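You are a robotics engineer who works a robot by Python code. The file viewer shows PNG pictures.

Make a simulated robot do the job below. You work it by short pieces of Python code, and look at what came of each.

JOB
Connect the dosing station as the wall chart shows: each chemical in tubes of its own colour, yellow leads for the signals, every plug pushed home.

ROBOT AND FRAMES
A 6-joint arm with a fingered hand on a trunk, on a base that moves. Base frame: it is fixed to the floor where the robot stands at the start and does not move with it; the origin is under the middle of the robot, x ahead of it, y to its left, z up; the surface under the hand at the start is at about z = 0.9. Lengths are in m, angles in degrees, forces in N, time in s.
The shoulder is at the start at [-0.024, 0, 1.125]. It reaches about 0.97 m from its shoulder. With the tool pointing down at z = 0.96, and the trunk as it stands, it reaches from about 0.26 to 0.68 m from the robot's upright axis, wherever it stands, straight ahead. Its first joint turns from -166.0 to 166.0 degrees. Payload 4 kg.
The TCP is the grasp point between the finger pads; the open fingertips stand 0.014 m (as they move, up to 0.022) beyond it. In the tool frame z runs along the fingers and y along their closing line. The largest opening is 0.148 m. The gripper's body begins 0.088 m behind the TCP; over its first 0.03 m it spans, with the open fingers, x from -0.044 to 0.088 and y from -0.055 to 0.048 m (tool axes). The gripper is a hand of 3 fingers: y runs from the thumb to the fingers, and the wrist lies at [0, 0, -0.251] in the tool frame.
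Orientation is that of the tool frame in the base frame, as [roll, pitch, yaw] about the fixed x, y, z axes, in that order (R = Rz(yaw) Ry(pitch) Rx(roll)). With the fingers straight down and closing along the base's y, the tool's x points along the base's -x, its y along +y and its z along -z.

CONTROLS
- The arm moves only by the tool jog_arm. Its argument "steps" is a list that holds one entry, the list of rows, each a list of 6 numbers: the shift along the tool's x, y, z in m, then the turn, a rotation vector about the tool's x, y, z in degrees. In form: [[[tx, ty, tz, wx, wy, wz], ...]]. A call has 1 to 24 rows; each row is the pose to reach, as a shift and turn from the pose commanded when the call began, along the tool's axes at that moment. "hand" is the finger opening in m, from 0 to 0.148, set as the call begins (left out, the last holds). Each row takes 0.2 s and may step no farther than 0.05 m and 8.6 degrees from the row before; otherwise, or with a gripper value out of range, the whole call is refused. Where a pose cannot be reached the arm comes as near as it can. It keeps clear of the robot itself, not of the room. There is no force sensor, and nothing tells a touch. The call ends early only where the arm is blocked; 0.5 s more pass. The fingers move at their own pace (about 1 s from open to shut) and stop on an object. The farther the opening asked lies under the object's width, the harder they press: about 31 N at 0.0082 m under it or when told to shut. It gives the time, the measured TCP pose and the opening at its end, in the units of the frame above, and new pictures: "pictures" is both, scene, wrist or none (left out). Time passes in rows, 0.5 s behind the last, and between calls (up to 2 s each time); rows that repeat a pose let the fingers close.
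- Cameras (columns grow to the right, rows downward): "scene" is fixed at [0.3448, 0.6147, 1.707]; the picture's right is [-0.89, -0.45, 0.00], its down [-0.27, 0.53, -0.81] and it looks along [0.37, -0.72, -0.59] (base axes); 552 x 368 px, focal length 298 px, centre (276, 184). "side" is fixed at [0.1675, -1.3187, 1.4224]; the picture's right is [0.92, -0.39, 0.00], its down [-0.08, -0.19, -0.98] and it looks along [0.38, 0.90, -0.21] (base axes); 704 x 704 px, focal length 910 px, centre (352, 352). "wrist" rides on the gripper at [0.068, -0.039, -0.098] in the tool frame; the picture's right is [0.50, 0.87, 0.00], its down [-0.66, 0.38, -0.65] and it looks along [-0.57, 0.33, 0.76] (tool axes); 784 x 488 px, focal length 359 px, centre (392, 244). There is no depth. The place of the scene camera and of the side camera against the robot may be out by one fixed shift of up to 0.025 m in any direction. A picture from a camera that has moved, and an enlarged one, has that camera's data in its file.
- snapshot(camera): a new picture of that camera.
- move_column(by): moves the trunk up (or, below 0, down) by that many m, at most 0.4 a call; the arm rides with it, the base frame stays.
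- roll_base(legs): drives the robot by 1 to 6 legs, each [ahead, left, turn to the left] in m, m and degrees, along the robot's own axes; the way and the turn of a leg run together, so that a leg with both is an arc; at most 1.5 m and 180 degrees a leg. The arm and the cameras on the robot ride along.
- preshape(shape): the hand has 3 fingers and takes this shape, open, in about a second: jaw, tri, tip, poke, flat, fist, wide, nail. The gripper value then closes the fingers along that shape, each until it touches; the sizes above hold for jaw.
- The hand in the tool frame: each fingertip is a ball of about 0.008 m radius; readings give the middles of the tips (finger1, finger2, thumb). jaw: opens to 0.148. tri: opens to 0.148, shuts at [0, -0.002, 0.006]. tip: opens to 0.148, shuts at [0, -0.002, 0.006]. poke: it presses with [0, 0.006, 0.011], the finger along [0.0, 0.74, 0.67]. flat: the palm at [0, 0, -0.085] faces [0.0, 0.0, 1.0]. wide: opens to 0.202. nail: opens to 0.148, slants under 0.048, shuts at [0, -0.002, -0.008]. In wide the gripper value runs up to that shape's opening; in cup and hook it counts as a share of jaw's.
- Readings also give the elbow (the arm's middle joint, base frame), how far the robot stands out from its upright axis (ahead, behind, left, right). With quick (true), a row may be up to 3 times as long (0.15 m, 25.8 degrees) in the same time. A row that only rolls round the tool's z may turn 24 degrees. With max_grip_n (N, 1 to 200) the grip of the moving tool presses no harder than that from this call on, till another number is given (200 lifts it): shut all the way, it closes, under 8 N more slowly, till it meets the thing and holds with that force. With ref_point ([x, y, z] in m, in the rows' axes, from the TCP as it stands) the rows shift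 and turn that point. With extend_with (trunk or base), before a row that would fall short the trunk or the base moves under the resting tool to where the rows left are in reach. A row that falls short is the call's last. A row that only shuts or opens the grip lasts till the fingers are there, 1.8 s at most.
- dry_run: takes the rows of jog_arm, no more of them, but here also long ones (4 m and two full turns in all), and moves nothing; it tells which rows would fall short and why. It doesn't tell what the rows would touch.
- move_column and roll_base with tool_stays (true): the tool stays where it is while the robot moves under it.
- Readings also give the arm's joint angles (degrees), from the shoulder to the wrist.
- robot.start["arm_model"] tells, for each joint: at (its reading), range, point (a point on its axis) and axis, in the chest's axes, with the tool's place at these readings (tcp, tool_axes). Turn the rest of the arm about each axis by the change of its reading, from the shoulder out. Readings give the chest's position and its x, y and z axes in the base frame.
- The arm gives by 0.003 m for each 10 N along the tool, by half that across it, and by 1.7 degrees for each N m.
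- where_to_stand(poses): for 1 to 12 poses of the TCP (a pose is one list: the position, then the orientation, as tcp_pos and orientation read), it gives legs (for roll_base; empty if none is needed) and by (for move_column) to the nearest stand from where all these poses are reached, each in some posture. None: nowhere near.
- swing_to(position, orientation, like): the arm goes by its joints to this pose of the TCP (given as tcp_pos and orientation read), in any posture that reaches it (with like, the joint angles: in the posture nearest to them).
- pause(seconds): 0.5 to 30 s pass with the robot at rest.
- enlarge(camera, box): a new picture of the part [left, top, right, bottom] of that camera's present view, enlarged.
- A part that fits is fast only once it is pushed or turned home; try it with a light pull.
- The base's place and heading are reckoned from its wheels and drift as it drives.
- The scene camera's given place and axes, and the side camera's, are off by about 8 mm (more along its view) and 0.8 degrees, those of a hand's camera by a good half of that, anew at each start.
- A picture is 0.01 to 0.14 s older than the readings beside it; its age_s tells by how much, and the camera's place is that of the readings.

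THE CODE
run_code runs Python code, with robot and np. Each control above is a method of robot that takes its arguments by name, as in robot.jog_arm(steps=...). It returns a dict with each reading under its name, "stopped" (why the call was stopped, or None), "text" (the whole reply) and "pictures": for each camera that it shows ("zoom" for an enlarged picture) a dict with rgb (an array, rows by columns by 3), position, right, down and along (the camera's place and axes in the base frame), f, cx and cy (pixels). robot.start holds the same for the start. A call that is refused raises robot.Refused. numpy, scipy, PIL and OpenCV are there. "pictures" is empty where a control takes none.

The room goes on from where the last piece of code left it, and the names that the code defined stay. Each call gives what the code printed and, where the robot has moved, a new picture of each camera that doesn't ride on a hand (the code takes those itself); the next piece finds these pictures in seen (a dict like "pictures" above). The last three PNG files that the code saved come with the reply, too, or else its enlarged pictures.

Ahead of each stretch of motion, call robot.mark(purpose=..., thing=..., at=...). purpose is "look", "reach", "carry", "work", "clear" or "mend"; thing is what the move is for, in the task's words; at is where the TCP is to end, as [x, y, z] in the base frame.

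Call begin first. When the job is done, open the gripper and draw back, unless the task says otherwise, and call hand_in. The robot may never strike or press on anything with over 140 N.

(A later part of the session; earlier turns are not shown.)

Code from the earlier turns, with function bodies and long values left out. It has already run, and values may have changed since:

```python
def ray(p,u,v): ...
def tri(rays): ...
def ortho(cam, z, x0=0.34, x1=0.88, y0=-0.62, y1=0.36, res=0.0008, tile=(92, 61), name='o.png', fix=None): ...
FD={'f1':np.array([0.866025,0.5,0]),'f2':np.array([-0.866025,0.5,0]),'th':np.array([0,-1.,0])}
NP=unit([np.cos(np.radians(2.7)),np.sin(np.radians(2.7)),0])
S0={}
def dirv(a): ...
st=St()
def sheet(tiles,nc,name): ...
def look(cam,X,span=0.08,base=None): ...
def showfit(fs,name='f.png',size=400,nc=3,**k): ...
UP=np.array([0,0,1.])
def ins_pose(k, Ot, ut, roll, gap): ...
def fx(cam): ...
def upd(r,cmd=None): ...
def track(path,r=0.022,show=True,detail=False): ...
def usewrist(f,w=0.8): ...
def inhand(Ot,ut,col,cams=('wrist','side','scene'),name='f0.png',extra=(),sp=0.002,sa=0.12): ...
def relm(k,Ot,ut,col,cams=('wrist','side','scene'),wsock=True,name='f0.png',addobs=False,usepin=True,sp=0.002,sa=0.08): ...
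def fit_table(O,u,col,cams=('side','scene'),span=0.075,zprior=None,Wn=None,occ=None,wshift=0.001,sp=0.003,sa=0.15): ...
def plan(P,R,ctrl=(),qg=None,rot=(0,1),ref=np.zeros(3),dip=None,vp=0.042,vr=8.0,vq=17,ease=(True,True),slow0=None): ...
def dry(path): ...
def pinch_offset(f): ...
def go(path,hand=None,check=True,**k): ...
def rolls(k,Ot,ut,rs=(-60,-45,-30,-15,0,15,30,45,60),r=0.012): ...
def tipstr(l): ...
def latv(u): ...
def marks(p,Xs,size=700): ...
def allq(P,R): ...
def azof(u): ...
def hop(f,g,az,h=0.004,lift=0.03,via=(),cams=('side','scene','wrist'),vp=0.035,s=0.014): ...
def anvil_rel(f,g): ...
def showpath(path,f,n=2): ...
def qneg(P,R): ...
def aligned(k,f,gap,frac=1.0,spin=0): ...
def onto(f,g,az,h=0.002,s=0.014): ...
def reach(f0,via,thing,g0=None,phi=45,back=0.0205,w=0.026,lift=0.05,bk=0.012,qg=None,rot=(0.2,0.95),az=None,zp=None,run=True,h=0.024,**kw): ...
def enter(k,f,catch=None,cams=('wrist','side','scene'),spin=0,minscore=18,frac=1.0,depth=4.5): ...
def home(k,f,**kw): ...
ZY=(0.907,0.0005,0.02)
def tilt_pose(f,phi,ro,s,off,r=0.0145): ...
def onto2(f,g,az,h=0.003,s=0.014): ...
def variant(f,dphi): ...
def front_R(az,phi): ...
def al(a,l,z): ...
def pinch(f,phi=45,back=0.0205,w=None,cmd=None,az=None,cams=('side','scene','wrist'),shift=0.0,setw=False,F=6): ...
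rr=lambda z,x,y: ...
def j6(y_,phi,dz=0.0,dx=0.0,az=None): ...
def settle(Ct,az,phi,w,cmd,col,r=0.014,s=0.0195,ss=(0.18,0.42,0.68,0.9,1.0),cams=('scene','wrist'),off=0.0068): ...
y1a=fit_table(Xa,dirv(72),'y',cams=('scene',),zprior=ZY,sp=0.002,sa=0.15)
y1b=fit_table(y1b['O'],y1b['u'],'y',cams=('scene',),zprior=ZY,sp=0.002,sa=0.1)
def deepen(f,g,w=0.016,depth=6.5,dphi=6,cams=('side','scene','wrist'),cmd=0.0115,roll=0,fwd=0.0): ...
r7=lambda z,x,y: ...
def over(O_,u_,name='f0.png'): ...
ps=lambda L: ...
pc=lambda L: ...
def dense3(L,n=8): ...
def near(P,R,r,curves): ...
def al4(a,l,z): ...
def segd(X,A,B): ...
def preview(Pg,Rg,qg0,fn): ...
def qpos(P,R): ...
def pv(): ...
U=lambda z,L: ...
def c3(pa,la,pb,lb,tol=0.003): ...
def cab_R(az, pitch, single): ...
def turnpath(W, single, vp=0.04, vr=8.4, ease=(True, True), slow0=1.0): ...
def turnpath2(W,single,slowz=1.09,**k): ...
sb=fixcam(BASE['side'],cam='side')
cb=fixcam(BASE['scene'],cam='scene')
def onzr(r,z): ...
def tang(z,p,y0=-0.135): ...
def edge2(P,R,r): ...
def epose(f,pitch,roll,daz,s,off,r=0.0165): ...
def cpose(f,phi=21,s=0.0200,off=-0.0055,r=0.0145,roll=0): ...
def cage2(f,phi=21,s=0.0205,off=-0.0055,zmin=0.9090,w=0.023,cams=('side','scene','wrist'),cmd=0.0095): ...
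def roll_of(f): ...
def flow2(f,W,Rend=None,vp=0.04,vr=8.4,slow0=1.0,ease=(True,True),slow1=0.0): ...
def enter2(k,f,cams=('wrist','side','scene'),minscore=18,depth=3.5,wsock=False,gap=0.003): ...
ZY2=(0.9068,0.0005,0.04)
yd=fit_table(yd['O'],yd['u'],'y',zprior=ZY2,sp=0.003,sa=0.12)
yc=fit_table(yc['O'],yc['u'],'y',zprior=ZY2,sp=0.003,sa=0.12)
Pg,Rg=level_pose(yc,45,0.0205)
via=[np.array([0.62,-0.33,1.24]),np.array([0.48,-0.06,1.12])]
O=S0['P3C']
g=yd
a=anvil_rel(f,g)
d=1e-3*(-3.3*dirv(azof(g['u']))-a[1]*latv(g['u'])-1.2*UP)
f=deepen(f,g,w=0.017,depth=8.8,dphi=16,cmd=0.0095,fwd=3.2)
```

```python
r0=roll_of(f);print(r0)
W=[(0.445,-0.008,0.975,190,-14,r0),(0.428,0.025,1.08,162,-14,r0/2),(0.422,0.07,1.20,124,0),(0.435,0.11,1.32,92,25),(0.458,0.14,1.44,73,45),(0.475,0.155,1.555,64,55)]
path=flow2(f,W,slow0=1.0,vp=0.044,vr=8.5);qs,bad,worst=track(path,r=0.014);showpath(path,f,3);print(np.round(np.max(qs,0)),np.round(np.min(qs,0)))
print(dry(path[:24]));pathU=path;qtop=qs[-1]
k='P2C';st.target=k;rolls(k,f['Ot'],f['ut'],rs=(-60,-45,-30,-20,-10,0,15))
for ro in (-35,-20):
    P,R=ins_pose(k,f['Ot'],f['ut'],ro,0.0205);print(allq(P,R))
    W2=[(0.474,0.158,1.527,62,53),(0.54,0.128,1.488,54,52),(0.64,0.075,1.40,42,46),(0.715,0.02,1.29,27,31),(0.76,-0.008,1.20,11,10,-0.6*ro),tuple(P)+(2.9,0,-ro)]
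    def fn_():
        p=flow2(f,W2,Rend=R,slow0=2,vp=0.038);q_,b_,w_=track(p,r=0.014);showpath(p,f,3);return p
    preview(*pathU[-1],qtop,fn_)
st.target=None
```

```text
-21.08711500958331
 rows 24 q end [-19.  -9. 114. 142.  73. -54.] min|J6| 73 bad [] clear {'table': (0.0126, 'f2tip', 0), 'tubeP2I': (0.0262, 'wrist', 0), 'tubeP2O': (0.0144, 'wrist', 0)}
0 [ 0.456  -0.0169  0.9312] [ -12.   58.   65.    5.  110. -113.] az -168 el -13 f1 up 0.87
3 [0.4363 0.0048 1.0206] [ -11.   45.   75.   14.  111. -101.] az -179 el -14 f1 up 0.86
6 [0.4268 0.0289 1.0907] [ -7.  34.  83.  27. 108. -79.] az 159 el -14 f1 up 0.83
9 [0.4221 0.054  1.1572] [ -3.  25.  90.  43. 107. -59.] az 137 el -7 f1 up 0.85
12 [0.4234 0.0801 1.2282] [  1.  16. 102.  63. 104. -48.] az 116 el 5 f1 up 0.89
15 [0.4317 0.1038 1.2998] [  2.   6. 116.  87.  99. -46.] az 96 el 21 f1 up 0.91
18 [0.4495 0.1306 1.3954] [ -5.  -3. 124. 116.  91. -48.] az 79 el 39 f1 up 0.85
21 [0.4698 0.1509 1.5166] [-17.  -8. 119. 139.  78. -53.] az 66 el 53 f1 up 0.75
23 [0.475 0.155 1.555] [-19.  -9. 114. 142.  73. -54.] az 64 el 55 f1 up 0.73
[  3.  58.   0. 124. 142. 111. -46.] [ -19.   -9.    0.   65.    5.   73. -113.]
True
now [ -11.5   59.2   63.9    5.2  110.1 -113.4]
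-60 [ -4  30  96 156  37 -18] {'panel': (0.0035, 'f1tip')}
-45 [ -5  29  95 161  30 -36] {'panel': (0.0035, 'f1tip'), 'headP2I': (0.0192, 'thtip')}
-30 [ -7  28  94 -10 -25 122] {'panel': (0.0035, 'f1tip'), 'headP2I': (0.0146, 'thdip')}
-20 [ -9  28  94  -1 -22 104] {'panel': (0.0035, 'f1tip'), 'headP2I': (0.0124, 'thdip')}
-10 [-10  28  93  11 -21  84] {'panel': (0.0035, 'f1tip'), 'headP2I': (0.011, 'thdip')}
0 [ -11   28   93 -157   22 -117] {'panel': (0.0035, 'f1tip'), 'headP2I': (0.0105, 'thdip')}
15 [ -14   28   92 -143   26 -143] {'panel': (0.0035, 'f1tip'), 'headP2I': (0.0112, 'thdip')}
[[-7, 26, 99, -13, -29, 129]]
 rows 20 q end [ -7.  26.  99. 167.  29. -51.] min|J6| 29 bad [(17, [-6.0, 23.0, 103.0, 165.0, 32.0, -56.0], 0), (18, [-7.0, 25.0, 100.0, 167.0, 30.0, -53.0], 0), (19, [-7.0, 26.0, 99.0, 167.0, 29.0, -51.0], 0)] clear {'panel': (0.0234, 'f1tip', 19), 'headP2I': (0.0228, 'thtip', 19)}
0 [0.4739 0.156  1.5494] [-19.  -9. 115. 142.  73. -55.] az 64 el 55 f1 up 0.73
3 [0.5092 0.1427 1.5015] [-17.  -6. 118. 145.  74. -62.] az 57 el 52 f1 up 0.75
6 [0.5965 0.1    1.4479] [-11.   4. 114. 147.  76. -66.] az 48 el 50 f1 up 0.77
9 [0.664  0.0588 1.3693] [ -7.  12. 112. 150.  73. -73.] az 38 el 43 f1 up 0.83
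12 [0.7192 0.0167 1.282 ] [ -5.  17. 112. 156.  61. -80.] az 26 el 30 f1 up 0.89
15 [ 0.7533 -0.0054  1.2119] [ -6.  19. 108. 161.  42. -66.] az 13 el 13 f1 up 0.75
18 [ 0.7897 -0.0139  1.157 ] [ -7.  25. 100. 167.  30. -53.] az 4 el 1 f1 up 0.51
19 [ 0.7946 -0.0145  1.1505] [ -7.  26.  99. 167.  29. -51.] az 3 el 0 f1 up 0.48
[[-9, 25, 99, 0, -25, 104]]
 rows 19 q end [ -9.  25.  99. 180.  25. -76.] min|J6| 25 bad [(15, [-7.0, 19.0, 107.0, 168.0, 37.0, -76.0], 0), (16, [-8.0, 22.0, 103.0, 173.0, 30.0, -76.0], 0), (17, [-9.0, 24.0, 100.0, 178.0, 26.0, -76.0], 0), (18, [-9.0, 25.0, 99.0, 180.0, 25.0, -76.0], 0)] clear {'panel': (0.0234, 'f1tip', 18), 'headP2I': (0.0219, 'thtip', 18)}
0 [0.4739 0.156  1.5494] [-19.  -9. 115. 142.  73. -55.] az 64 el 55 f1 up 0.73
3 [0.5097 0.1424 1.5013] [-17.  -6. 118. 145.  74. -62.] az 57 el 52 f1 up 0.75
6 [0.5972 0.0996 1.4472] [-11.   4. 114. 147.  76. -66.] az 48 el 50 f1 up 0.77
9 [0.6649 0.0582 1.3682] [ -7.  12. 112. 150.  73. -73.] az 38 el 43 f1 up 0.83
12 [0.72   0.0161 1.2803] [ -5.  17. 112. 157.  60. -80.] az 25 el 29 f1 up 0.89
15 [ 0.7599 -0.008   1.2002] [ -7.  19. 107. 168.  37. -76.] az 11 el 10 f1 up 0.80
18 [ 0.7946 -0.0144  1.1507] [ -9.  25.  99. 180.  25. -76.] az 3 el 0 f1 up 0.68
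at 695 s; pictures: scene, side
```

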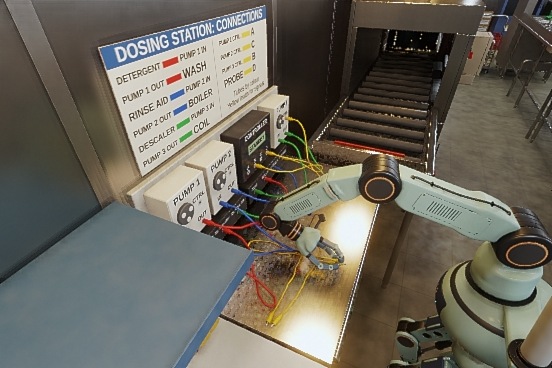

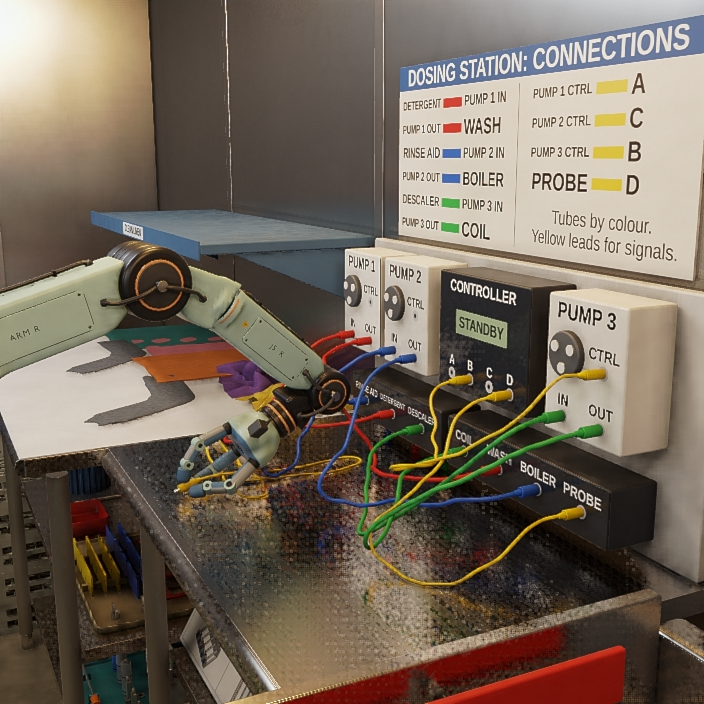

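```python
st.target=k
for ro in (-20,0):
    P,R=ins_pose(k,f['Ot'],f['ut'],ro,0.024);print(allq(P,R))
    def fn_():
        p=plan(P,R,ctrl=[st.P+np.array([-0.005,0.005,-0.07]),np.array([0.62,0.09,1.50]),np.array([0.74,0.01,1.33]),P+np.array([-0.05,0,0.04])],qg=qneg(P,R),rot=(0.12,0.97),slow0=2,vr=8.45);q_,b_,w_=track(p,r=0.014);showpath(p,f,1);return p
    preview(*pathU[-1],qtop,fn_)
st.target=None
```

```text
[[-9, 25, 99, 0, -25, 104]]
 rows 20 q end [ -9.  25.  99.   0. -25. 104.] min|J6| 2 bad [] clear {'panel': (0.0269, 'f1tip', 19), 'headP2I': (0.0241, 'thtip', 19)}
0 [0.4751 0.1552 1.5487] [-19.  -9. 115. 142.  73. -54.] az 63 el 54 f1 up 0.73
1 [0.4786 0.154  1.5367] [-19.  -9. 117. 142.  73. -54.] az 62 el 53 f1 up 0.73
2 [0.4929 0.1475 1.5196] [-16.  -8. 117. 140.  72. -52.] az 60 el 50 f1 up 0.75
3 [0.5061 0.1411 1.5093] [-12.  -9. 114. 130.  67. -43.] az 61 el 42 f1 up 0.81
4 [0.5218 0.1332 1.4985] [ -9.  -9. 110. 119.  63. -34.] az 61 el 34 f1 up 0.85
5 [0.5394 0.1241 1.4869] [ -7.  -9. 106. 109.  58. -24.] az 58 el 26 f1 up 0.86
6 [0.5584 0.1139 1.4738] [ -6.  -8. 102.  99.  53. -13.] az 55 el 18 f1 up 0.85
7 [0.5784 0.1029 1.459 ] [-5. -7. 98. 89. 48. -2.] az 51 el 11 f1 up 0.83
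8 [0.5992 0.0911 1.4421] [-6. -6. 95. 78. 43.  9.] az 46 el 5 f1 up 0.79
9 [0.6206 0.0786 1.4226] [-7. -4. 93. 67. 38. 21.] az 40 el -1 f1 up 0.75
10 [0.6424 0.0654 1.4   ] [-8. -3. 91. 56. 32. 35.] az 33 el -5 f1 up 0.72
11 [0.665  0.0513 1.3732] [-10.  -0.  91.  43.  26.  49.] az 25 el -9 f1 up 0.69
12 [0.6874 0.0369 1.3421] [-11.   2.  92.  30.  19.  65.] az 18 el -11 f1 up 0.68
13 [0.7078 0.0235 1.3091] [-12.   5.  94.  22.  13.  75.] az 13 el -11 f1 up 0.67
14 [0.7261 0.0113 1.2745] [-11.   8.  96.  21.   6.  78.] az 9 el -10 f1 up 0.67
15 [0.7428 0.0007 1.2386] [-11.  12.  98.  21.  -2.  79.] az 6 el -8 f1 up 0.68
16 [ 0.7589 -0.008   1.2019] [-11.  16.  99.  21. -11.  81.] az 2 el -6 f1 up 0.69
17 [ 0.774  -0.013   1.1717] [-10.  20. 101.  10. -20.  93.] az 2 el -2 f1 up 0.69
18 [ 0.7827 -0.0143  1.1592] [ -9.  23. 101.   1. -24. 103.] az 3 el -0 f1 up 0.68
19 [ 0.7911 -0.0146  1.1507] [ -9.  25.  99.   0. -25. 104.] az 3 el 0 f1 up 0.68
[[-12, 25, 98, -158, 25, -115], [-12, 25, 98, 22, -25, 65]]
 rows 19 q end [-12.  25.  98.  22. -25.  65.] min|J6| 0 bad [] clear {'panel': (0.0269, 'f1tip', 18), 'headP2I': (0.0243, 'thtip', 18)}
0 [0.4751 0.1552 1.5487] [-19.  -9. 115. 142.  73. -54.] az 63 el 54 f1 up 0.73
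1 [0.4785 0.154  1.5369] [-19.  -9. 117. 142.  73. -54.] az 62 el 53 f1 up 0.73
2 [0.4929 0.1475 1.5196] [-17.  -8. 117. 140.  72. -53.] az 60 el 51 f1 up 0.75
3 [0.5078 0.1403 1.5081] [-12.  -9. 114. 130.  67. -45.] az 61 el 42 f1 up 0.81
4 [0.5256 0.1313 1.496 ] [ -9.  -9. 111. 121.  62. -37.] az 59 el 34 f1 up 0.85
5 [0.5457 0.1208 1.4826] [ -7.  -9. 107. 111.  56. -28.] az 57 el 26 f1 up 0.87
6 [0.5674 0.109  1.4673] [ -6.  -8. 103. 102.  51. -19.] az 53 el 19 f1 up 0.87
7 [0.5902 0.0963 1.4497] [ -5.  -7. 100.  92.  45.  -9.] az 49 el 12 f1 up 0.86
8 [0.6137 0.0827 1.4292] [-6. -5. 97. 82. 40.  2.] az 44 el 6 f1 up 0.83
9 [0.6376 0.0684 1.4053] [-7. -3. 95. 71. 34. 13.] az 38 el 0 f1 up 0.80
10 [0.6618 0.0534 1.3773] [-8. -1. 93. 60. 27. 25.] az 31 el -4 f1 up 0.78
11 [0.6843 0.039  1.3468] [-9.  2. 93. 48. 21. 37.] az 24 el -8 f1 up 0.76
12 [0.7048 0.0255 1.3143] [-10.   4.  94.  40.  14.  46.] az 19 el -9 f1 up 0.76
13 [0.7233 0.0133 1.2803] [-11.   7.  96.  39.   7.  48.] az 14 el -9 f1 up 0.77
14 [0.7401 0.0025 1.2449] [-11.  11.  97.  39.  -0.  48.] az 10 el -8 f1 up 0.79
15 [ 0.756  -0.0065  1.2086] [-12.  15.  98.  39.  -9.  48.] az 6 el -7 f1 up 0.82
16 [ 0.7716 -0.0123  1.176 ] [-13.  20.  99.  33. -18.  55.] az 3 el -4 f1 up 0.85
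17 [ 0.7826 -0.0141  1.1595] [-12.  23. 100.  23. -24.  64.] az 3 el -0 f1 up 0.87
18 [ 0.7911 -0.0145  1.1508] [-12.  25.  98.  22. -25.  65.] az 3 el 0 f1 up 0.87
at 695 s; pictures: none, as the robot has not moved
```

```python
W=[(0.445,-0.008,0.975,190,-14,r0),(0.428,0.025,1.08,162,-14,r0/2),(0.424,0.073,1.20,124,0),(0.44,0.116,1.32,92,25),(0.466,0.148,1.44,73,45),(0.484,0.165,1.553,64,55)]
pathU=flow2(f,W,slow0=1.0,vp=0.0445,vr=8.5);qs,bad,worst=track(pathU,r=0.014);assert not bad and len(pathU)<=24
robot.mark(purpose='carry',thing='yellow lead to PUMP 2 CTRL (lift its tail clear of the tubes)',at=list(map(float,ins_pose('P2C',f['Ot'],f['ut'],-10,0)[0])))
go(pathU);print(tipstr(st.r))
sheet([marks(look('side',[0.55,0.08,1.0],0.45),[]),marks(look('scene',[0.55,0.08,0.98],0.45),[])],2,'a.png')
```

```text
rows 24 q end [-20.  -7. 113. 143.  72. -55.] min|J6| 72 bad [] clear {'table': (0.0127, 'f2tip', 0), 'tubeP2I': (0.0262, 'wrist', 0), 'tubeP2O': (0.0144, 'wrist', 0)}
 t 700.0 tcp [0.4842 0.1648 1.5536] err mm [ 0.2 -0.2  0.6] deg 0.24 w 0.015 q [-20.2  -7.2 112.7 142.7  72.4 -54.6]
f1 r 13.5 t -0.9 z  5.0 | f2 r 12.9 t  0.7 z  5.1 | th r 13.3 t  0.0 z  5.7
at 700 s; pictures: scene, side, a.png
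```

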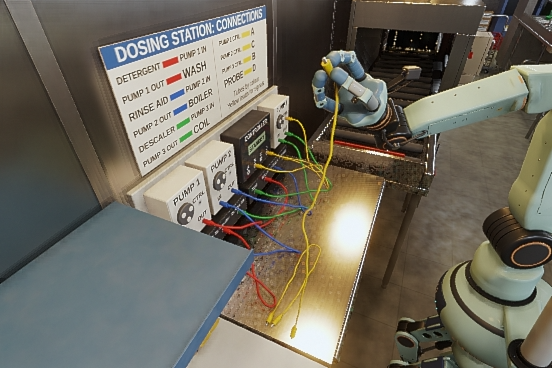

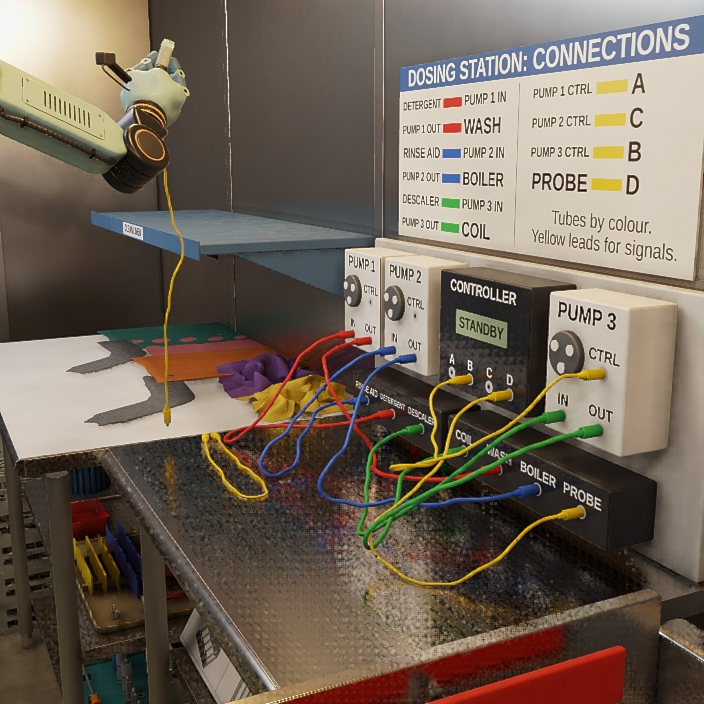

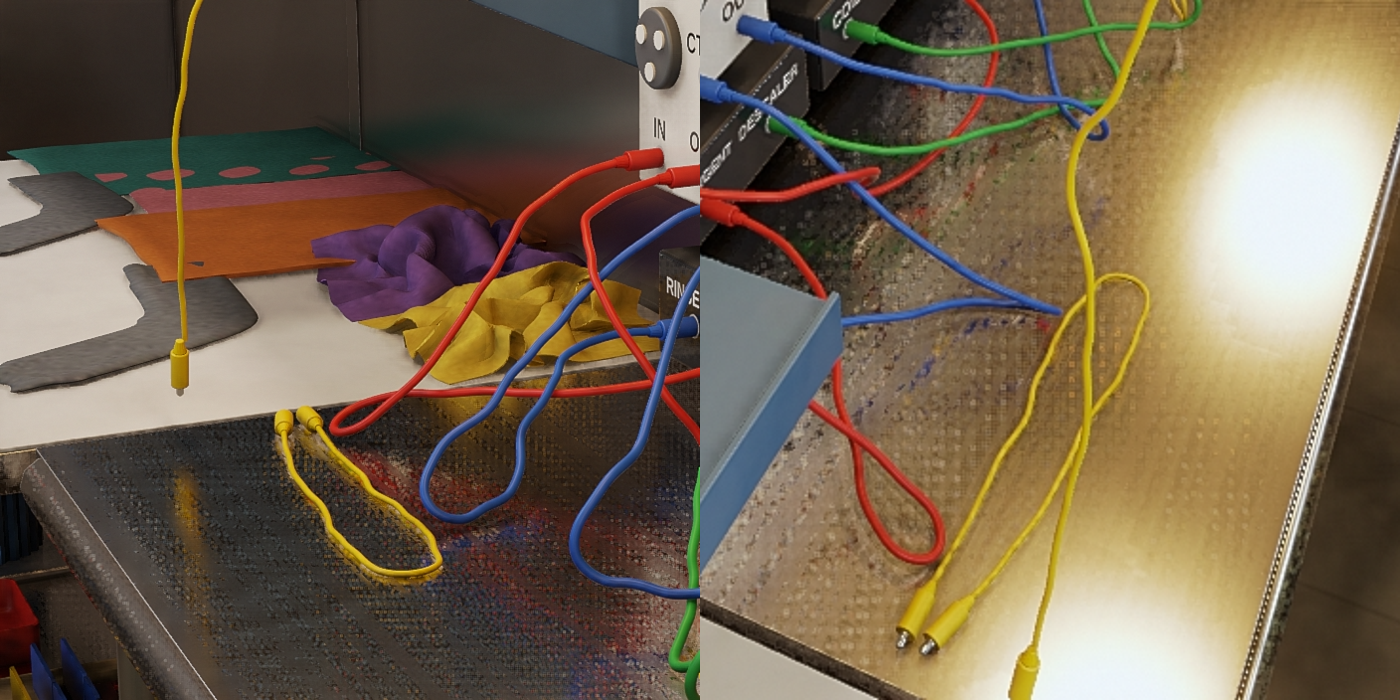

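```python
def tailpos(X0,span=0.3):
    out=[]
    for c in ('side','scene'): out.append(look(c,X0,span))
    return out
X0=np.array([0.466,0.128,0.935]);tiles=[]
for i in range(2):
    r=robot.pause(seconds=1.8);upd(r)
    a,b=tailpos(X0);tiles+=[marks(a,[X0],500),marks(b,[X0],500)]
    r=robot.pause(seconds=0.5);upd(r) if False else None
    a,b=tailpos(X0);tiles+=[marks(a,[X0],500),marks(b,[X0],500)]
sheet(tiles,4,'a.png')
f=inhand(f['Ot'],f['ut'],'y',cams=('wrist','scene'),name='f1.png');print(pinch_offset(f))
```

```text
fit [0.49   0.1775 1.5695] [0.2668 0.5795 0.7701] az 65.3 el 50.4 [('wrist', 20, 0.05), ('scene', 39, 0.07)] shift mm [ 0.05 -0.09 -0.29  0.61]
 in hand [0.0045 0.     0.021 ] [0.223  0.0092 0.9748] phi 12.9 tips [[-13.9, -6.2, 9.9], [-18.9, -8.5, -10.6], [-16.0, 13.0, -2.5]] score 45
(np.float64(-6.726760304165272), np.float64(-17.44900114393298))
at 709 s; pictures: scene, side, a.png, f1.png
```

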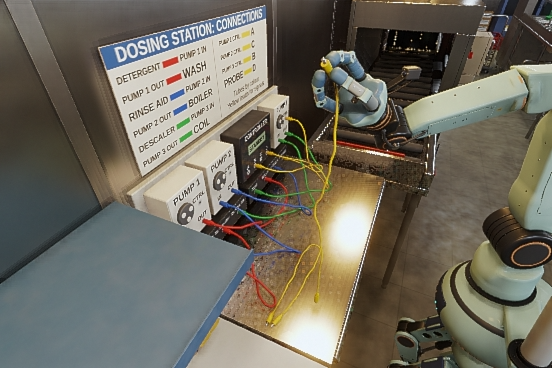

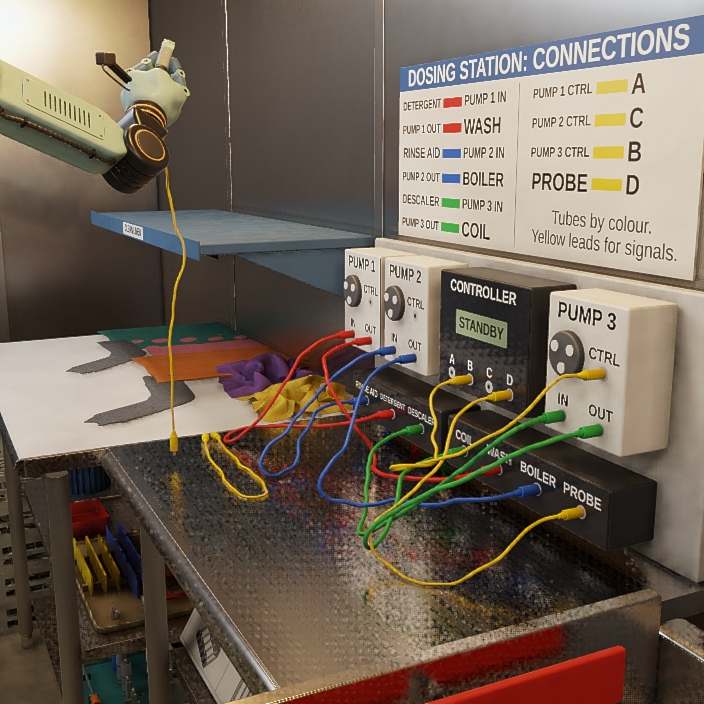

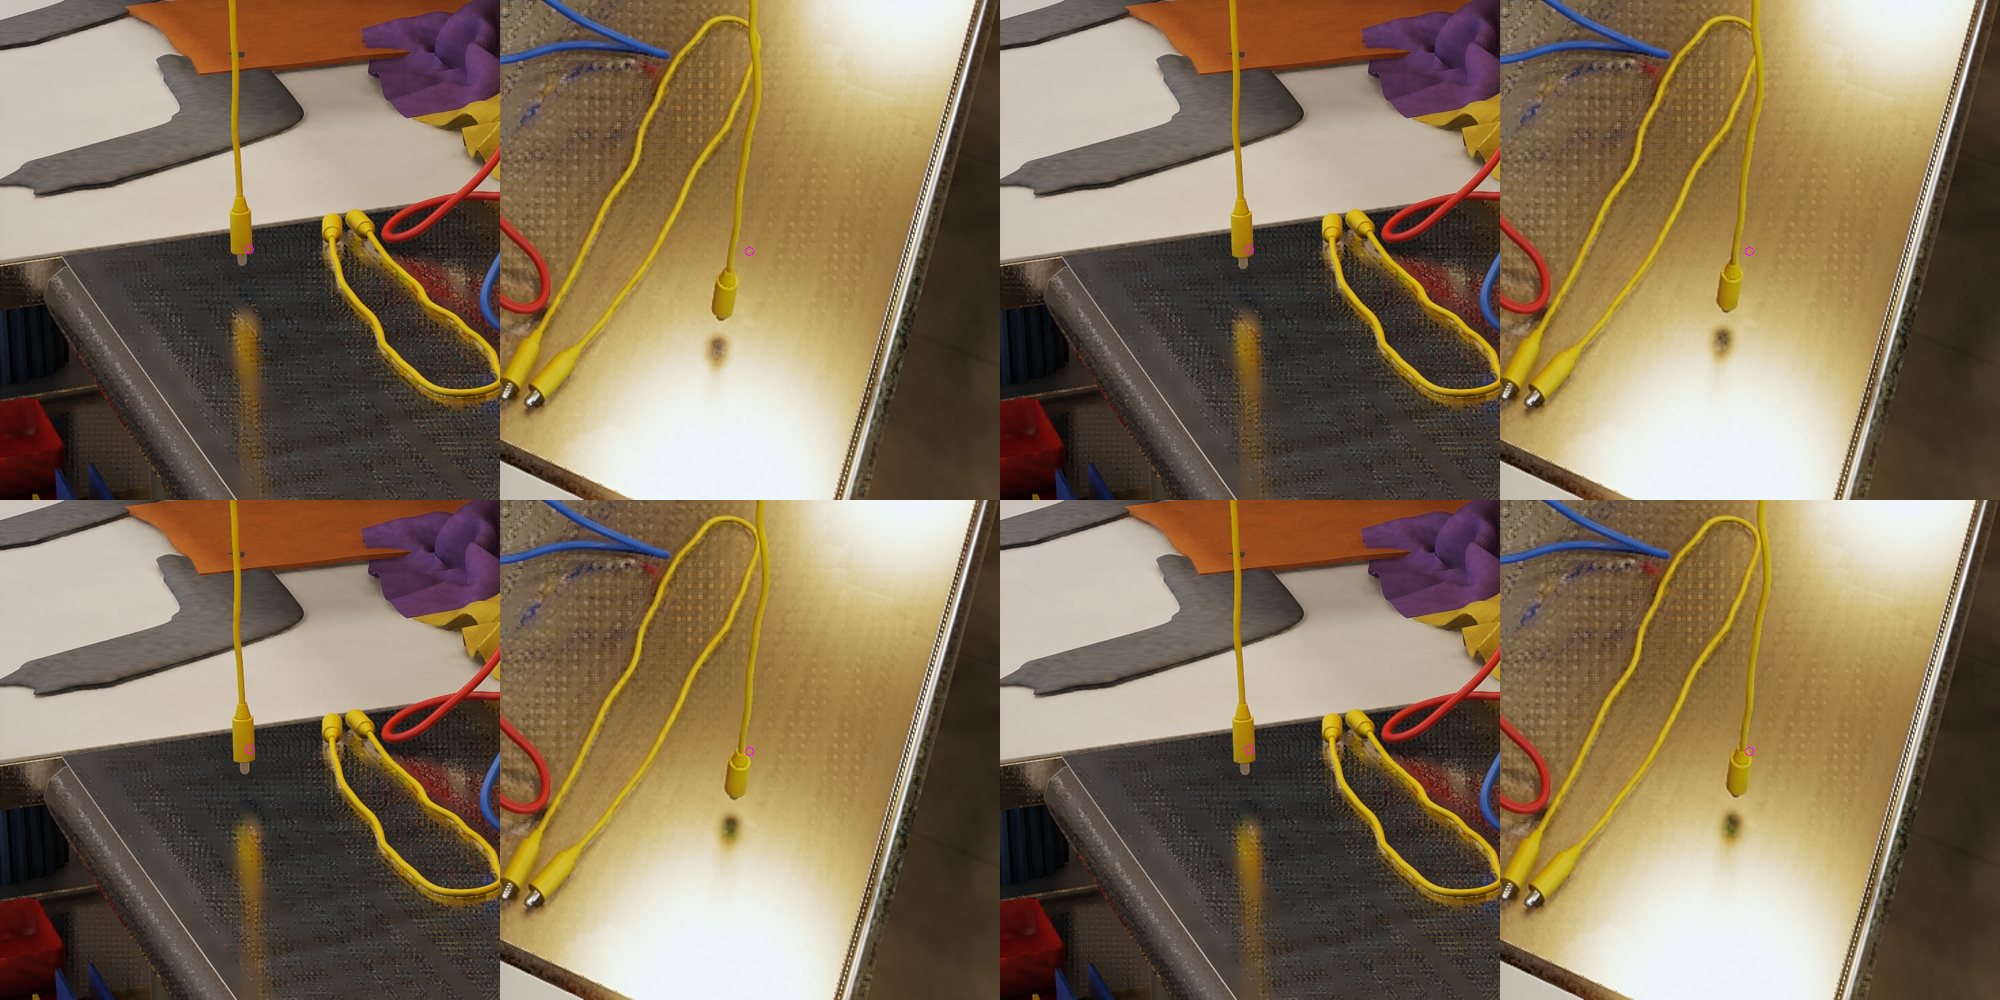

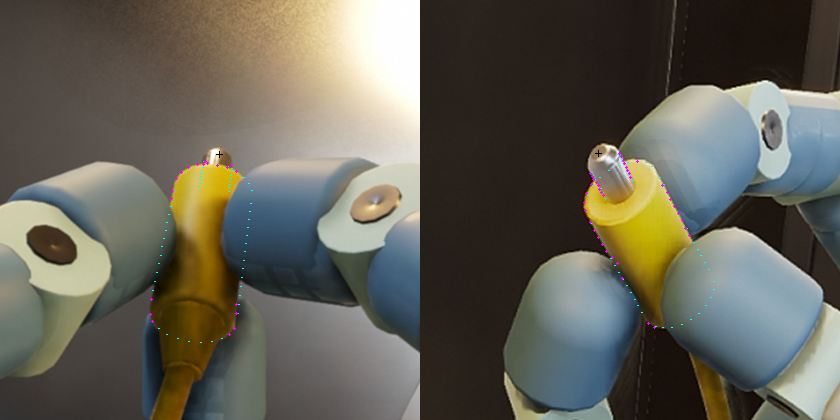

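```python
k='P2C';st.target=k;ro=-3
P,R=ins_pose(k,f['Ot'],f['ut'],ro,0.0225);print(allq(P,R),R@FD['f1'])
path=plan(P,R,ctrl=[st.P+np.array([0.0,0.0,-0.065]),np.array([0.66,0.175,1.505]),np.array([0.80,0.08,1.33]),P+np.array([-0.045,0.01,0.04])],qg=qneg(P,R),rot=(0.12,0.97),slow0=2,vr=8.45,vp=0.038);qs,bad,worst=track(path,r=0.014);showpath(path,f,2)
assert not bad and len(path)<=24 and all(v[0]>0.008 for v in worst.values())
go(path);print(tipstr(st.r))
f=relm(k,f['Ot'],f['ut'],'y',sp=0.003,sa=0.2);print(pinch_offset(f))
```

```text
[[-11, 26, 100, 15, -32, 78]] [ 0.2229 -0.4979  0.8381]
 rows 20 q end [-11.  26. 100.  15. -32.  78.] min|J6| 1 bad [] clear {'headP2I': (0.0224, 'thtip', 19), 'panel': (0.0259, 'f1tip', 19)}
0 [0.485  0.1648 1.5475] [-20.  -7. 114. 143.  72. -55.] az 65 el 50 f1 up 0.73
2 [0.505  0.1645 1.5225] [-19.  -5. 114. 142.  72. -55.] az 62 el 48 f1 up 0.74
4 [0.5432 0.1607 1.5001] [-13.  -4. 106. 123.  61. -38.] az 63 el 31 f1 up 0.84
6 [0.592  0.1506 1.4719] [-10.  -2.  96. 103.  50. -18.] az 58 el 16 f1 up 0.86
8 [0.6442 0.1327 1.4337] [-11.   2.  89.  82.  37.   4.] az 48 el 2 f1 up 0.82
10 [0.6927 0.1069 1.3842] [-13.   5.  86.  60.  25.  28.] az 35 el -7 f1 up 0.77
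12 [0.7301 0.0763 1.3277] [-14.   9.  88.  45.  12.  46.] az 23 el -10 f1 up 0.75
14 [0.7558 0.0427 1.2663] [-14.  13.  93.  44.  -1.  48.] az 13 el -9 f1 up 0.77
16 [0.7722 0.0086 1.2021] [-15.  18.  97.  39. -16.  53.] az 4 el -7 f1 up 0.82
18 [ 0.7863 -0.0115  1.1589] [-12.  24. 101.  16. -31.  77.] az 3 el -0 f1 up 0.84
19 [ 0.7931 -0.0142  1.1506] [-11.  26. 100.  15. -32.  78.] az 3 el 0 f1 up 0.84
 t 715.5 tcp [ 0.7931 -0.0146  1.1505] err mm [-0.1 -0.4 -0.1] deg 0.3 w 0.0151 q [-11.3  25.9 100.1  14.8 -31.3  78.3]
f1 r 12.9 t  0.2 z  5.0 | f2 r 12.2 t -0.2 z  5.7 | th r 14.1 t -0.4 z  4.9
 sock P2C off mm [0.22 0.67]
 fit [ 0.8151 -0.0126  1.1488] [ 0.9982  0.0194 -0.0575] az 1.1 el -3.3 [('wrist', 18, 0.05), ('side', 34, 0.1), ('scene', 31, 0.08)] shift mm [ 0.02 -0.06 -0.02  0.06  0.05 -0.02]
 front face rel mm [-21.98   0.31  -1.53] pin tip [-12.5    0.02  -2.08] yaw -1.8 pitch -3.3 phi 10.1 tips [[-15.0, -8.0, 10.5], [-18.0, -7.6, -10.9], [-18.0, 12.7, -0.6]] score 79
(np.float64(-6.15634363486379), np.float64(-18.00056406599148))
at 716 s; pictures: scene, side, f0.png
```

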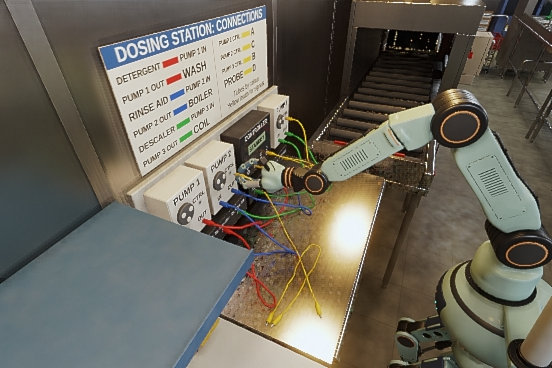

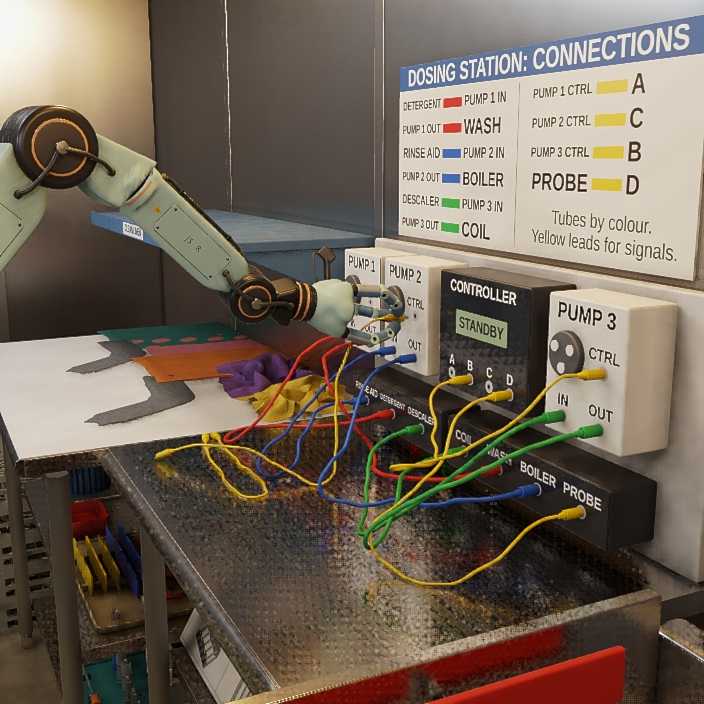

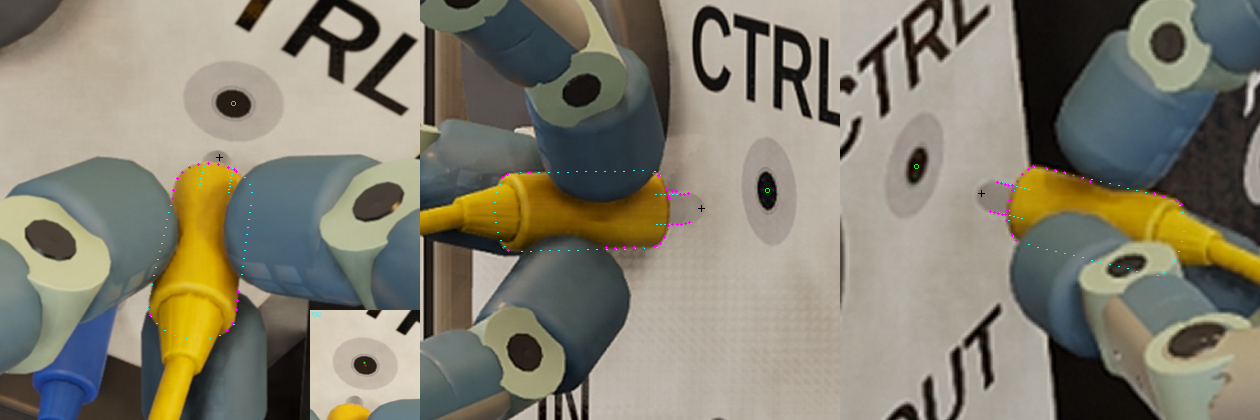

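```python
robot.mark(purpose='work',thing='yellow lead plug into PUMP 2 CTRL',at=list(map(float,aligned(k,f,0.0)[0])))
f=enter(k,f,depth=3.5);print(f['in'])
```

```text
t 717.0 tcp [ 0.8016 -0.0158  1.1511] err mm [-0.7 -0.6  0.3] deg 0.36 w 0.0151 q [-10.3  27.7  99.4   9.1 -35.2  82.6]
 sock P2C off mm [0.36 0.6 ]
 fit [ 0.8236 -0.013   1.151 ] [0.9989 0.0464 0.0116] az 2.7 el 0.7 [('wrist', 20, 0.08), ('side', 31, 0.09), ('scene', 33, 0.16)] shift mm [ 0.06 -0.19 -0.06  0.18  0.24 -0.09]
 front face rel mm [-13.48  -0.5    0.69] pin tip [-3.98 -0.53  0.8 ] yaw -0.2 pitch 0.7 phi 10.8 tips [[-14.9, -8.2, 10.2], [-18.1, -7.8, -11.1], [-17.9, 12.5, -0.9]] score 79
f1 r 12.9 t  0.2 z  5.0 | f2 r 12.2 t -0.2 z  5.7 | th r 14.1 t -0.4 z  4.9 (np.float64(-6.171966326460987), np.float64(-18.01621313176767))
 t 720.2 tcp [ 0.8081 -0.0162  1.15  ] err mm [-1.  -1.3 -0.3] deg 0.07 w 0.0153 q [-10.2  28.7  97.9   8.9 -34.7  82.7]
 fit [ 0.8295 -0.0127  1.15  ] [0.9968 0.0676 0.042 ] az 3.9 el 2.4 [('wrist', 19, 0.08), ('side', 30, 0.06), ('scene', 33, 0.15)] shift mm [-0.74 -0.65 -0.02  0.04  0.09 -0.25]
 front face rel mm [-7.61 -0.54 -0.34] pin tip [ 1.88 -0.38  0.06] yaw 1.0 pitch 2.4 phi 12.2 tips [[-16.2, -8.0, 10.7], [-18.1, -8.1, -10.7], [-17.3, 11.4, -0.2]] score 71
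f1 r 12.4 t -0.2 z  3.0 | f2 r 12.2 t -0.2 z  5.7 | th r 13.3 t -0.2 z  4.7 (np.float64(-5.355659423208352), np.float64(-17.665568216649348))
True
at 720 s; pictures: scene, side, f0.png, f1.png
```

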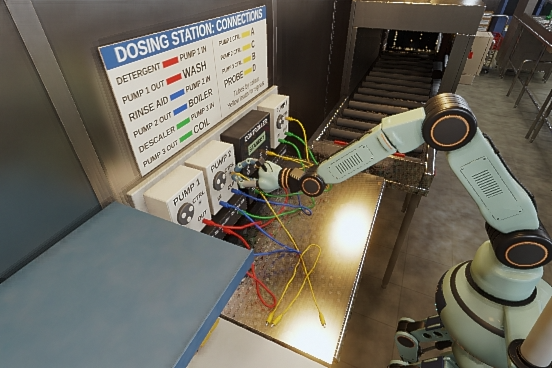

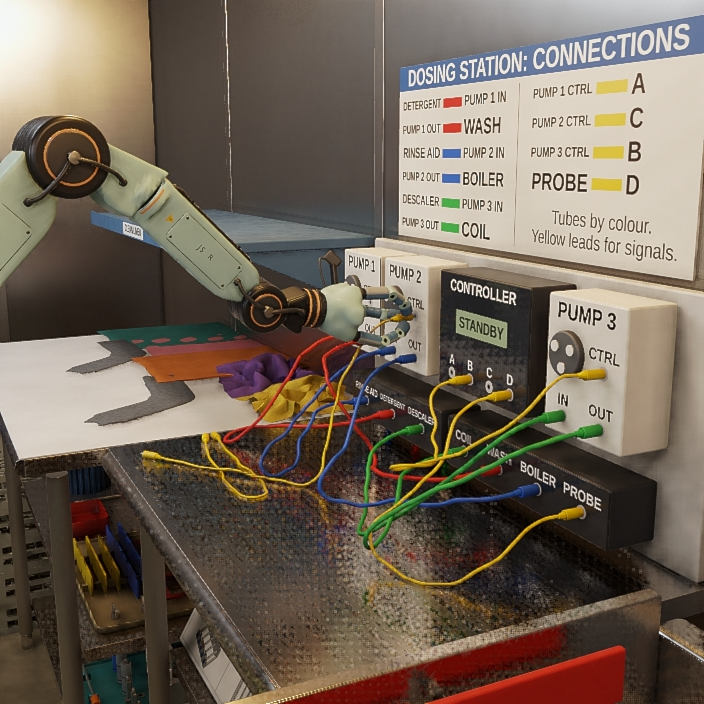

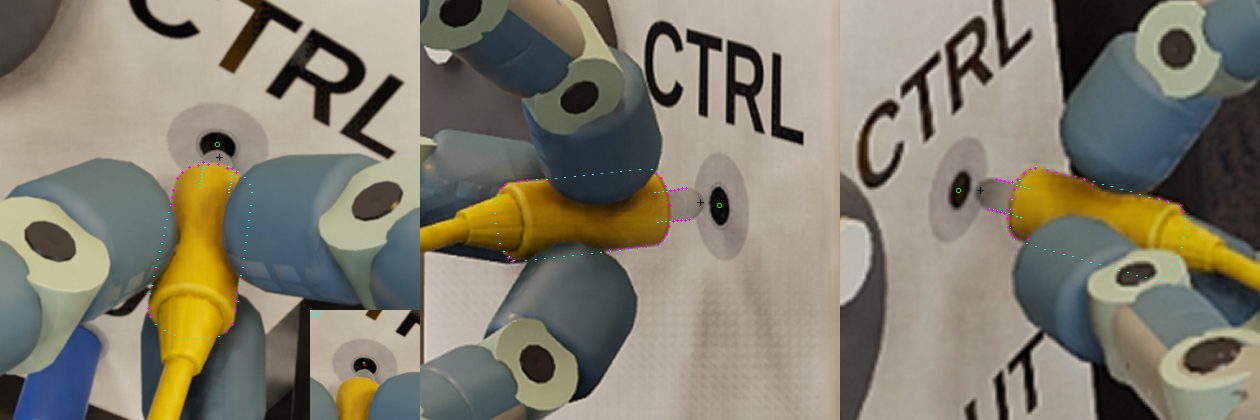

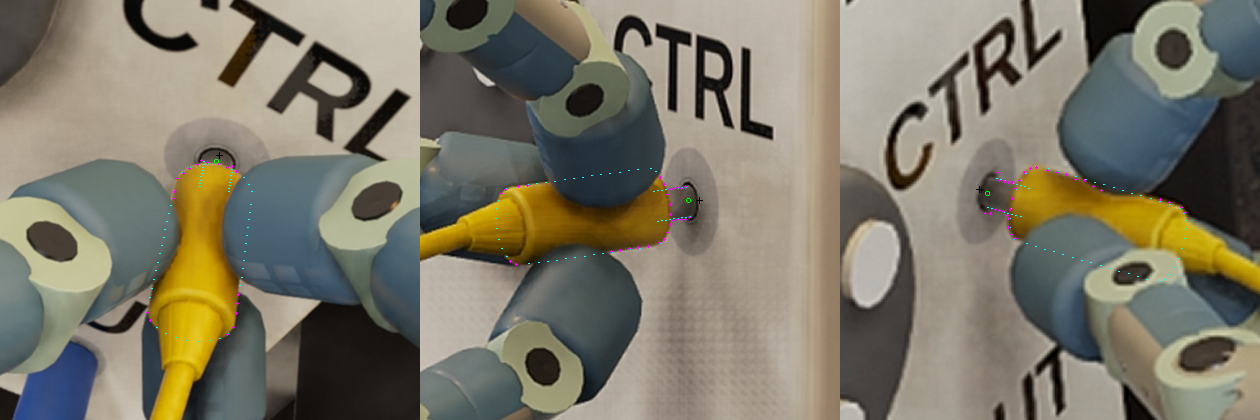

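```python
f=home(k,f,tilt=0.0)
```

```text
t 722.3 tcp [ 0.8184 -0.0143  1.1505] err mm [-6.8  0.7  0.3] deg 0.14 w 0.0169 q [-10.1  30.2  95.    9.  -33.1  82.4]
f1 r  9.5 t -0.1 z  2.6 | f2 r  9.9 t  0.6 z  2.8 | th r 11.8 t  0.2 z  3.0
 fit [ 0.8373 -0.012   1.1505] [ 0.9988  0.0478 -0.0057] az 2.7 el -0.3 [('wrist', 12, 0.06), ('side', 15, 0.05), ('scene', 15, 0.18)] shift mm [-0.24 -0.8  -0.    0.06  0.05 -0.14]
 front face rel mm [ 0.25 -0.15  0.16] pin tip [ 9.75 -0.17  0.1 ] yaw -0.1 pitch -0.3 phi 9.9 tips [[-14.9, -6.0, 7.6], [-17.6, -5.6, -9.4], [-16.5, 10.5, -0.3]] score 52
 t 723.4 tcp [ 0.8155 -0.0144  1.1503] err mm [ 8.7  0.4 -0.2] deg 0.23 w 0.015 q [-10.2  29.4  96.4   9.3 -33.9  82.4]
f1 r 12.3 t  0.2 z  5.1 | f2 r 13.4 t -0.9 z  5.1 | th r 14.1 t -0.2 z  4.6
 fit [ 0.8373 -0.0119  1.1504] [0.9989 0.0461 0.0018] az 2.6 el 0.1 [('wrist', 17, 0.07), ('side', 21, 0.05), ('scene', 19, 0.13)] shift mm [-0.23 -0.85 -0.    0.07  0.06 -0.15]
 front face rel mm [ 0.24 -0.12  0.08] pin tip [ 9.74 -0.16  0.1 ] yaw -0.2 pitch 0.1 phi 10.1 tips [[-14.7, -7.6, 9.4], [-18.4, -8.7, -12.0], [-17.9, 12.8, -0.9]] score 65
DONE P2C 17
at 723 s; pictures: scene, side, f0.png
```

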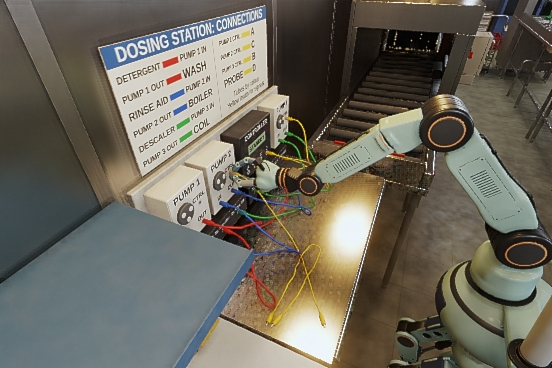

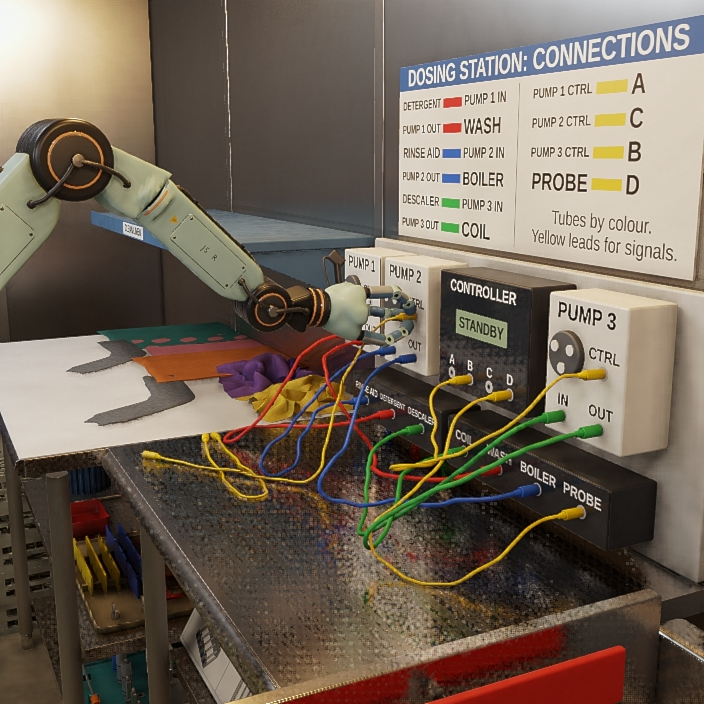

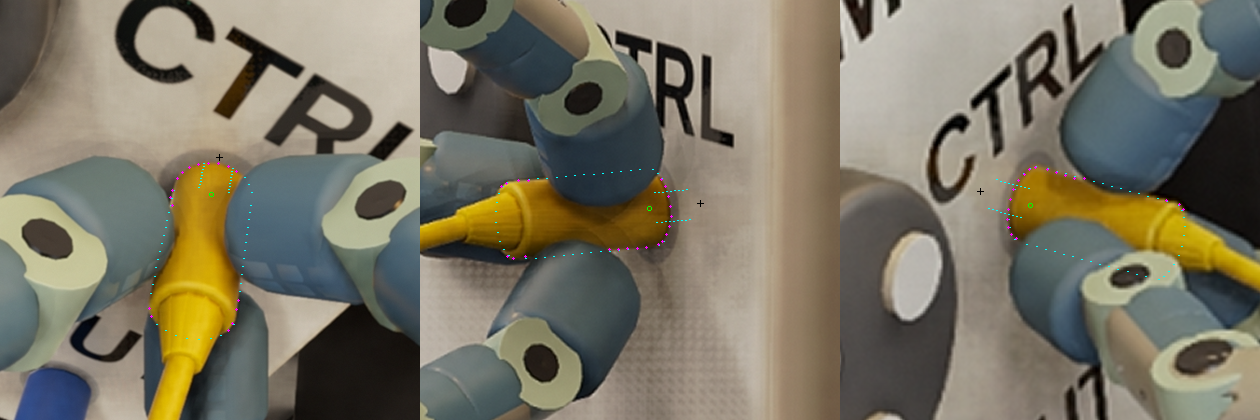

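```python
X,e=tri([ray(sb,149,455),ray(cb,323,322)]);print(X,e)
za=look('side',[0.52,0.21,0.915],0.2);zb=look('scene',[0.52,0.21,0.915],0.22)
sheet([marks(za,[X]),marks(zb,[X])],2,'a.png')
y1a=fit_table(y1a['O'],y1a['u'],'y',zprior=ZY,sp=0.002,sa=0.1);y1b=fit_table(y1b['O'],y1b['u'],'y',zprior=ZY,sp=0.002,sa=0.1);showfit([y1a,y1b],'b.png',380,4)
ortho('scene',0.905,0.36,0.80,-0.15,0.30,0.0006,name='c.png',fix=fx('scene'));
```

```text
[0.43   0.1829 0.907 ] [np.float64(0.0006632661356958967), np.float64(0.0006632661356959123)]
 fit [0.5462 0.2501 0.9068] [0.2493 0.9683 0.0135] az 75.6 el 0.8 [('side', 43, 0.03), ('scene', 54, 0.15)] shift mm [ 0.05 -0.03  0.12  0.05]
  score 91
 fit [0.5621 0.2533 0.9066] [-0.0073  0.9999 -0.0089] az 90.4 el -0.5 [('side', 40, 0.03), ('scene', 53, 0.36)] shift mm [ 0.04 -0.03  0.09  0.03]
  score 66
at 723 s; pictures: a.png, b.png, c.png
```

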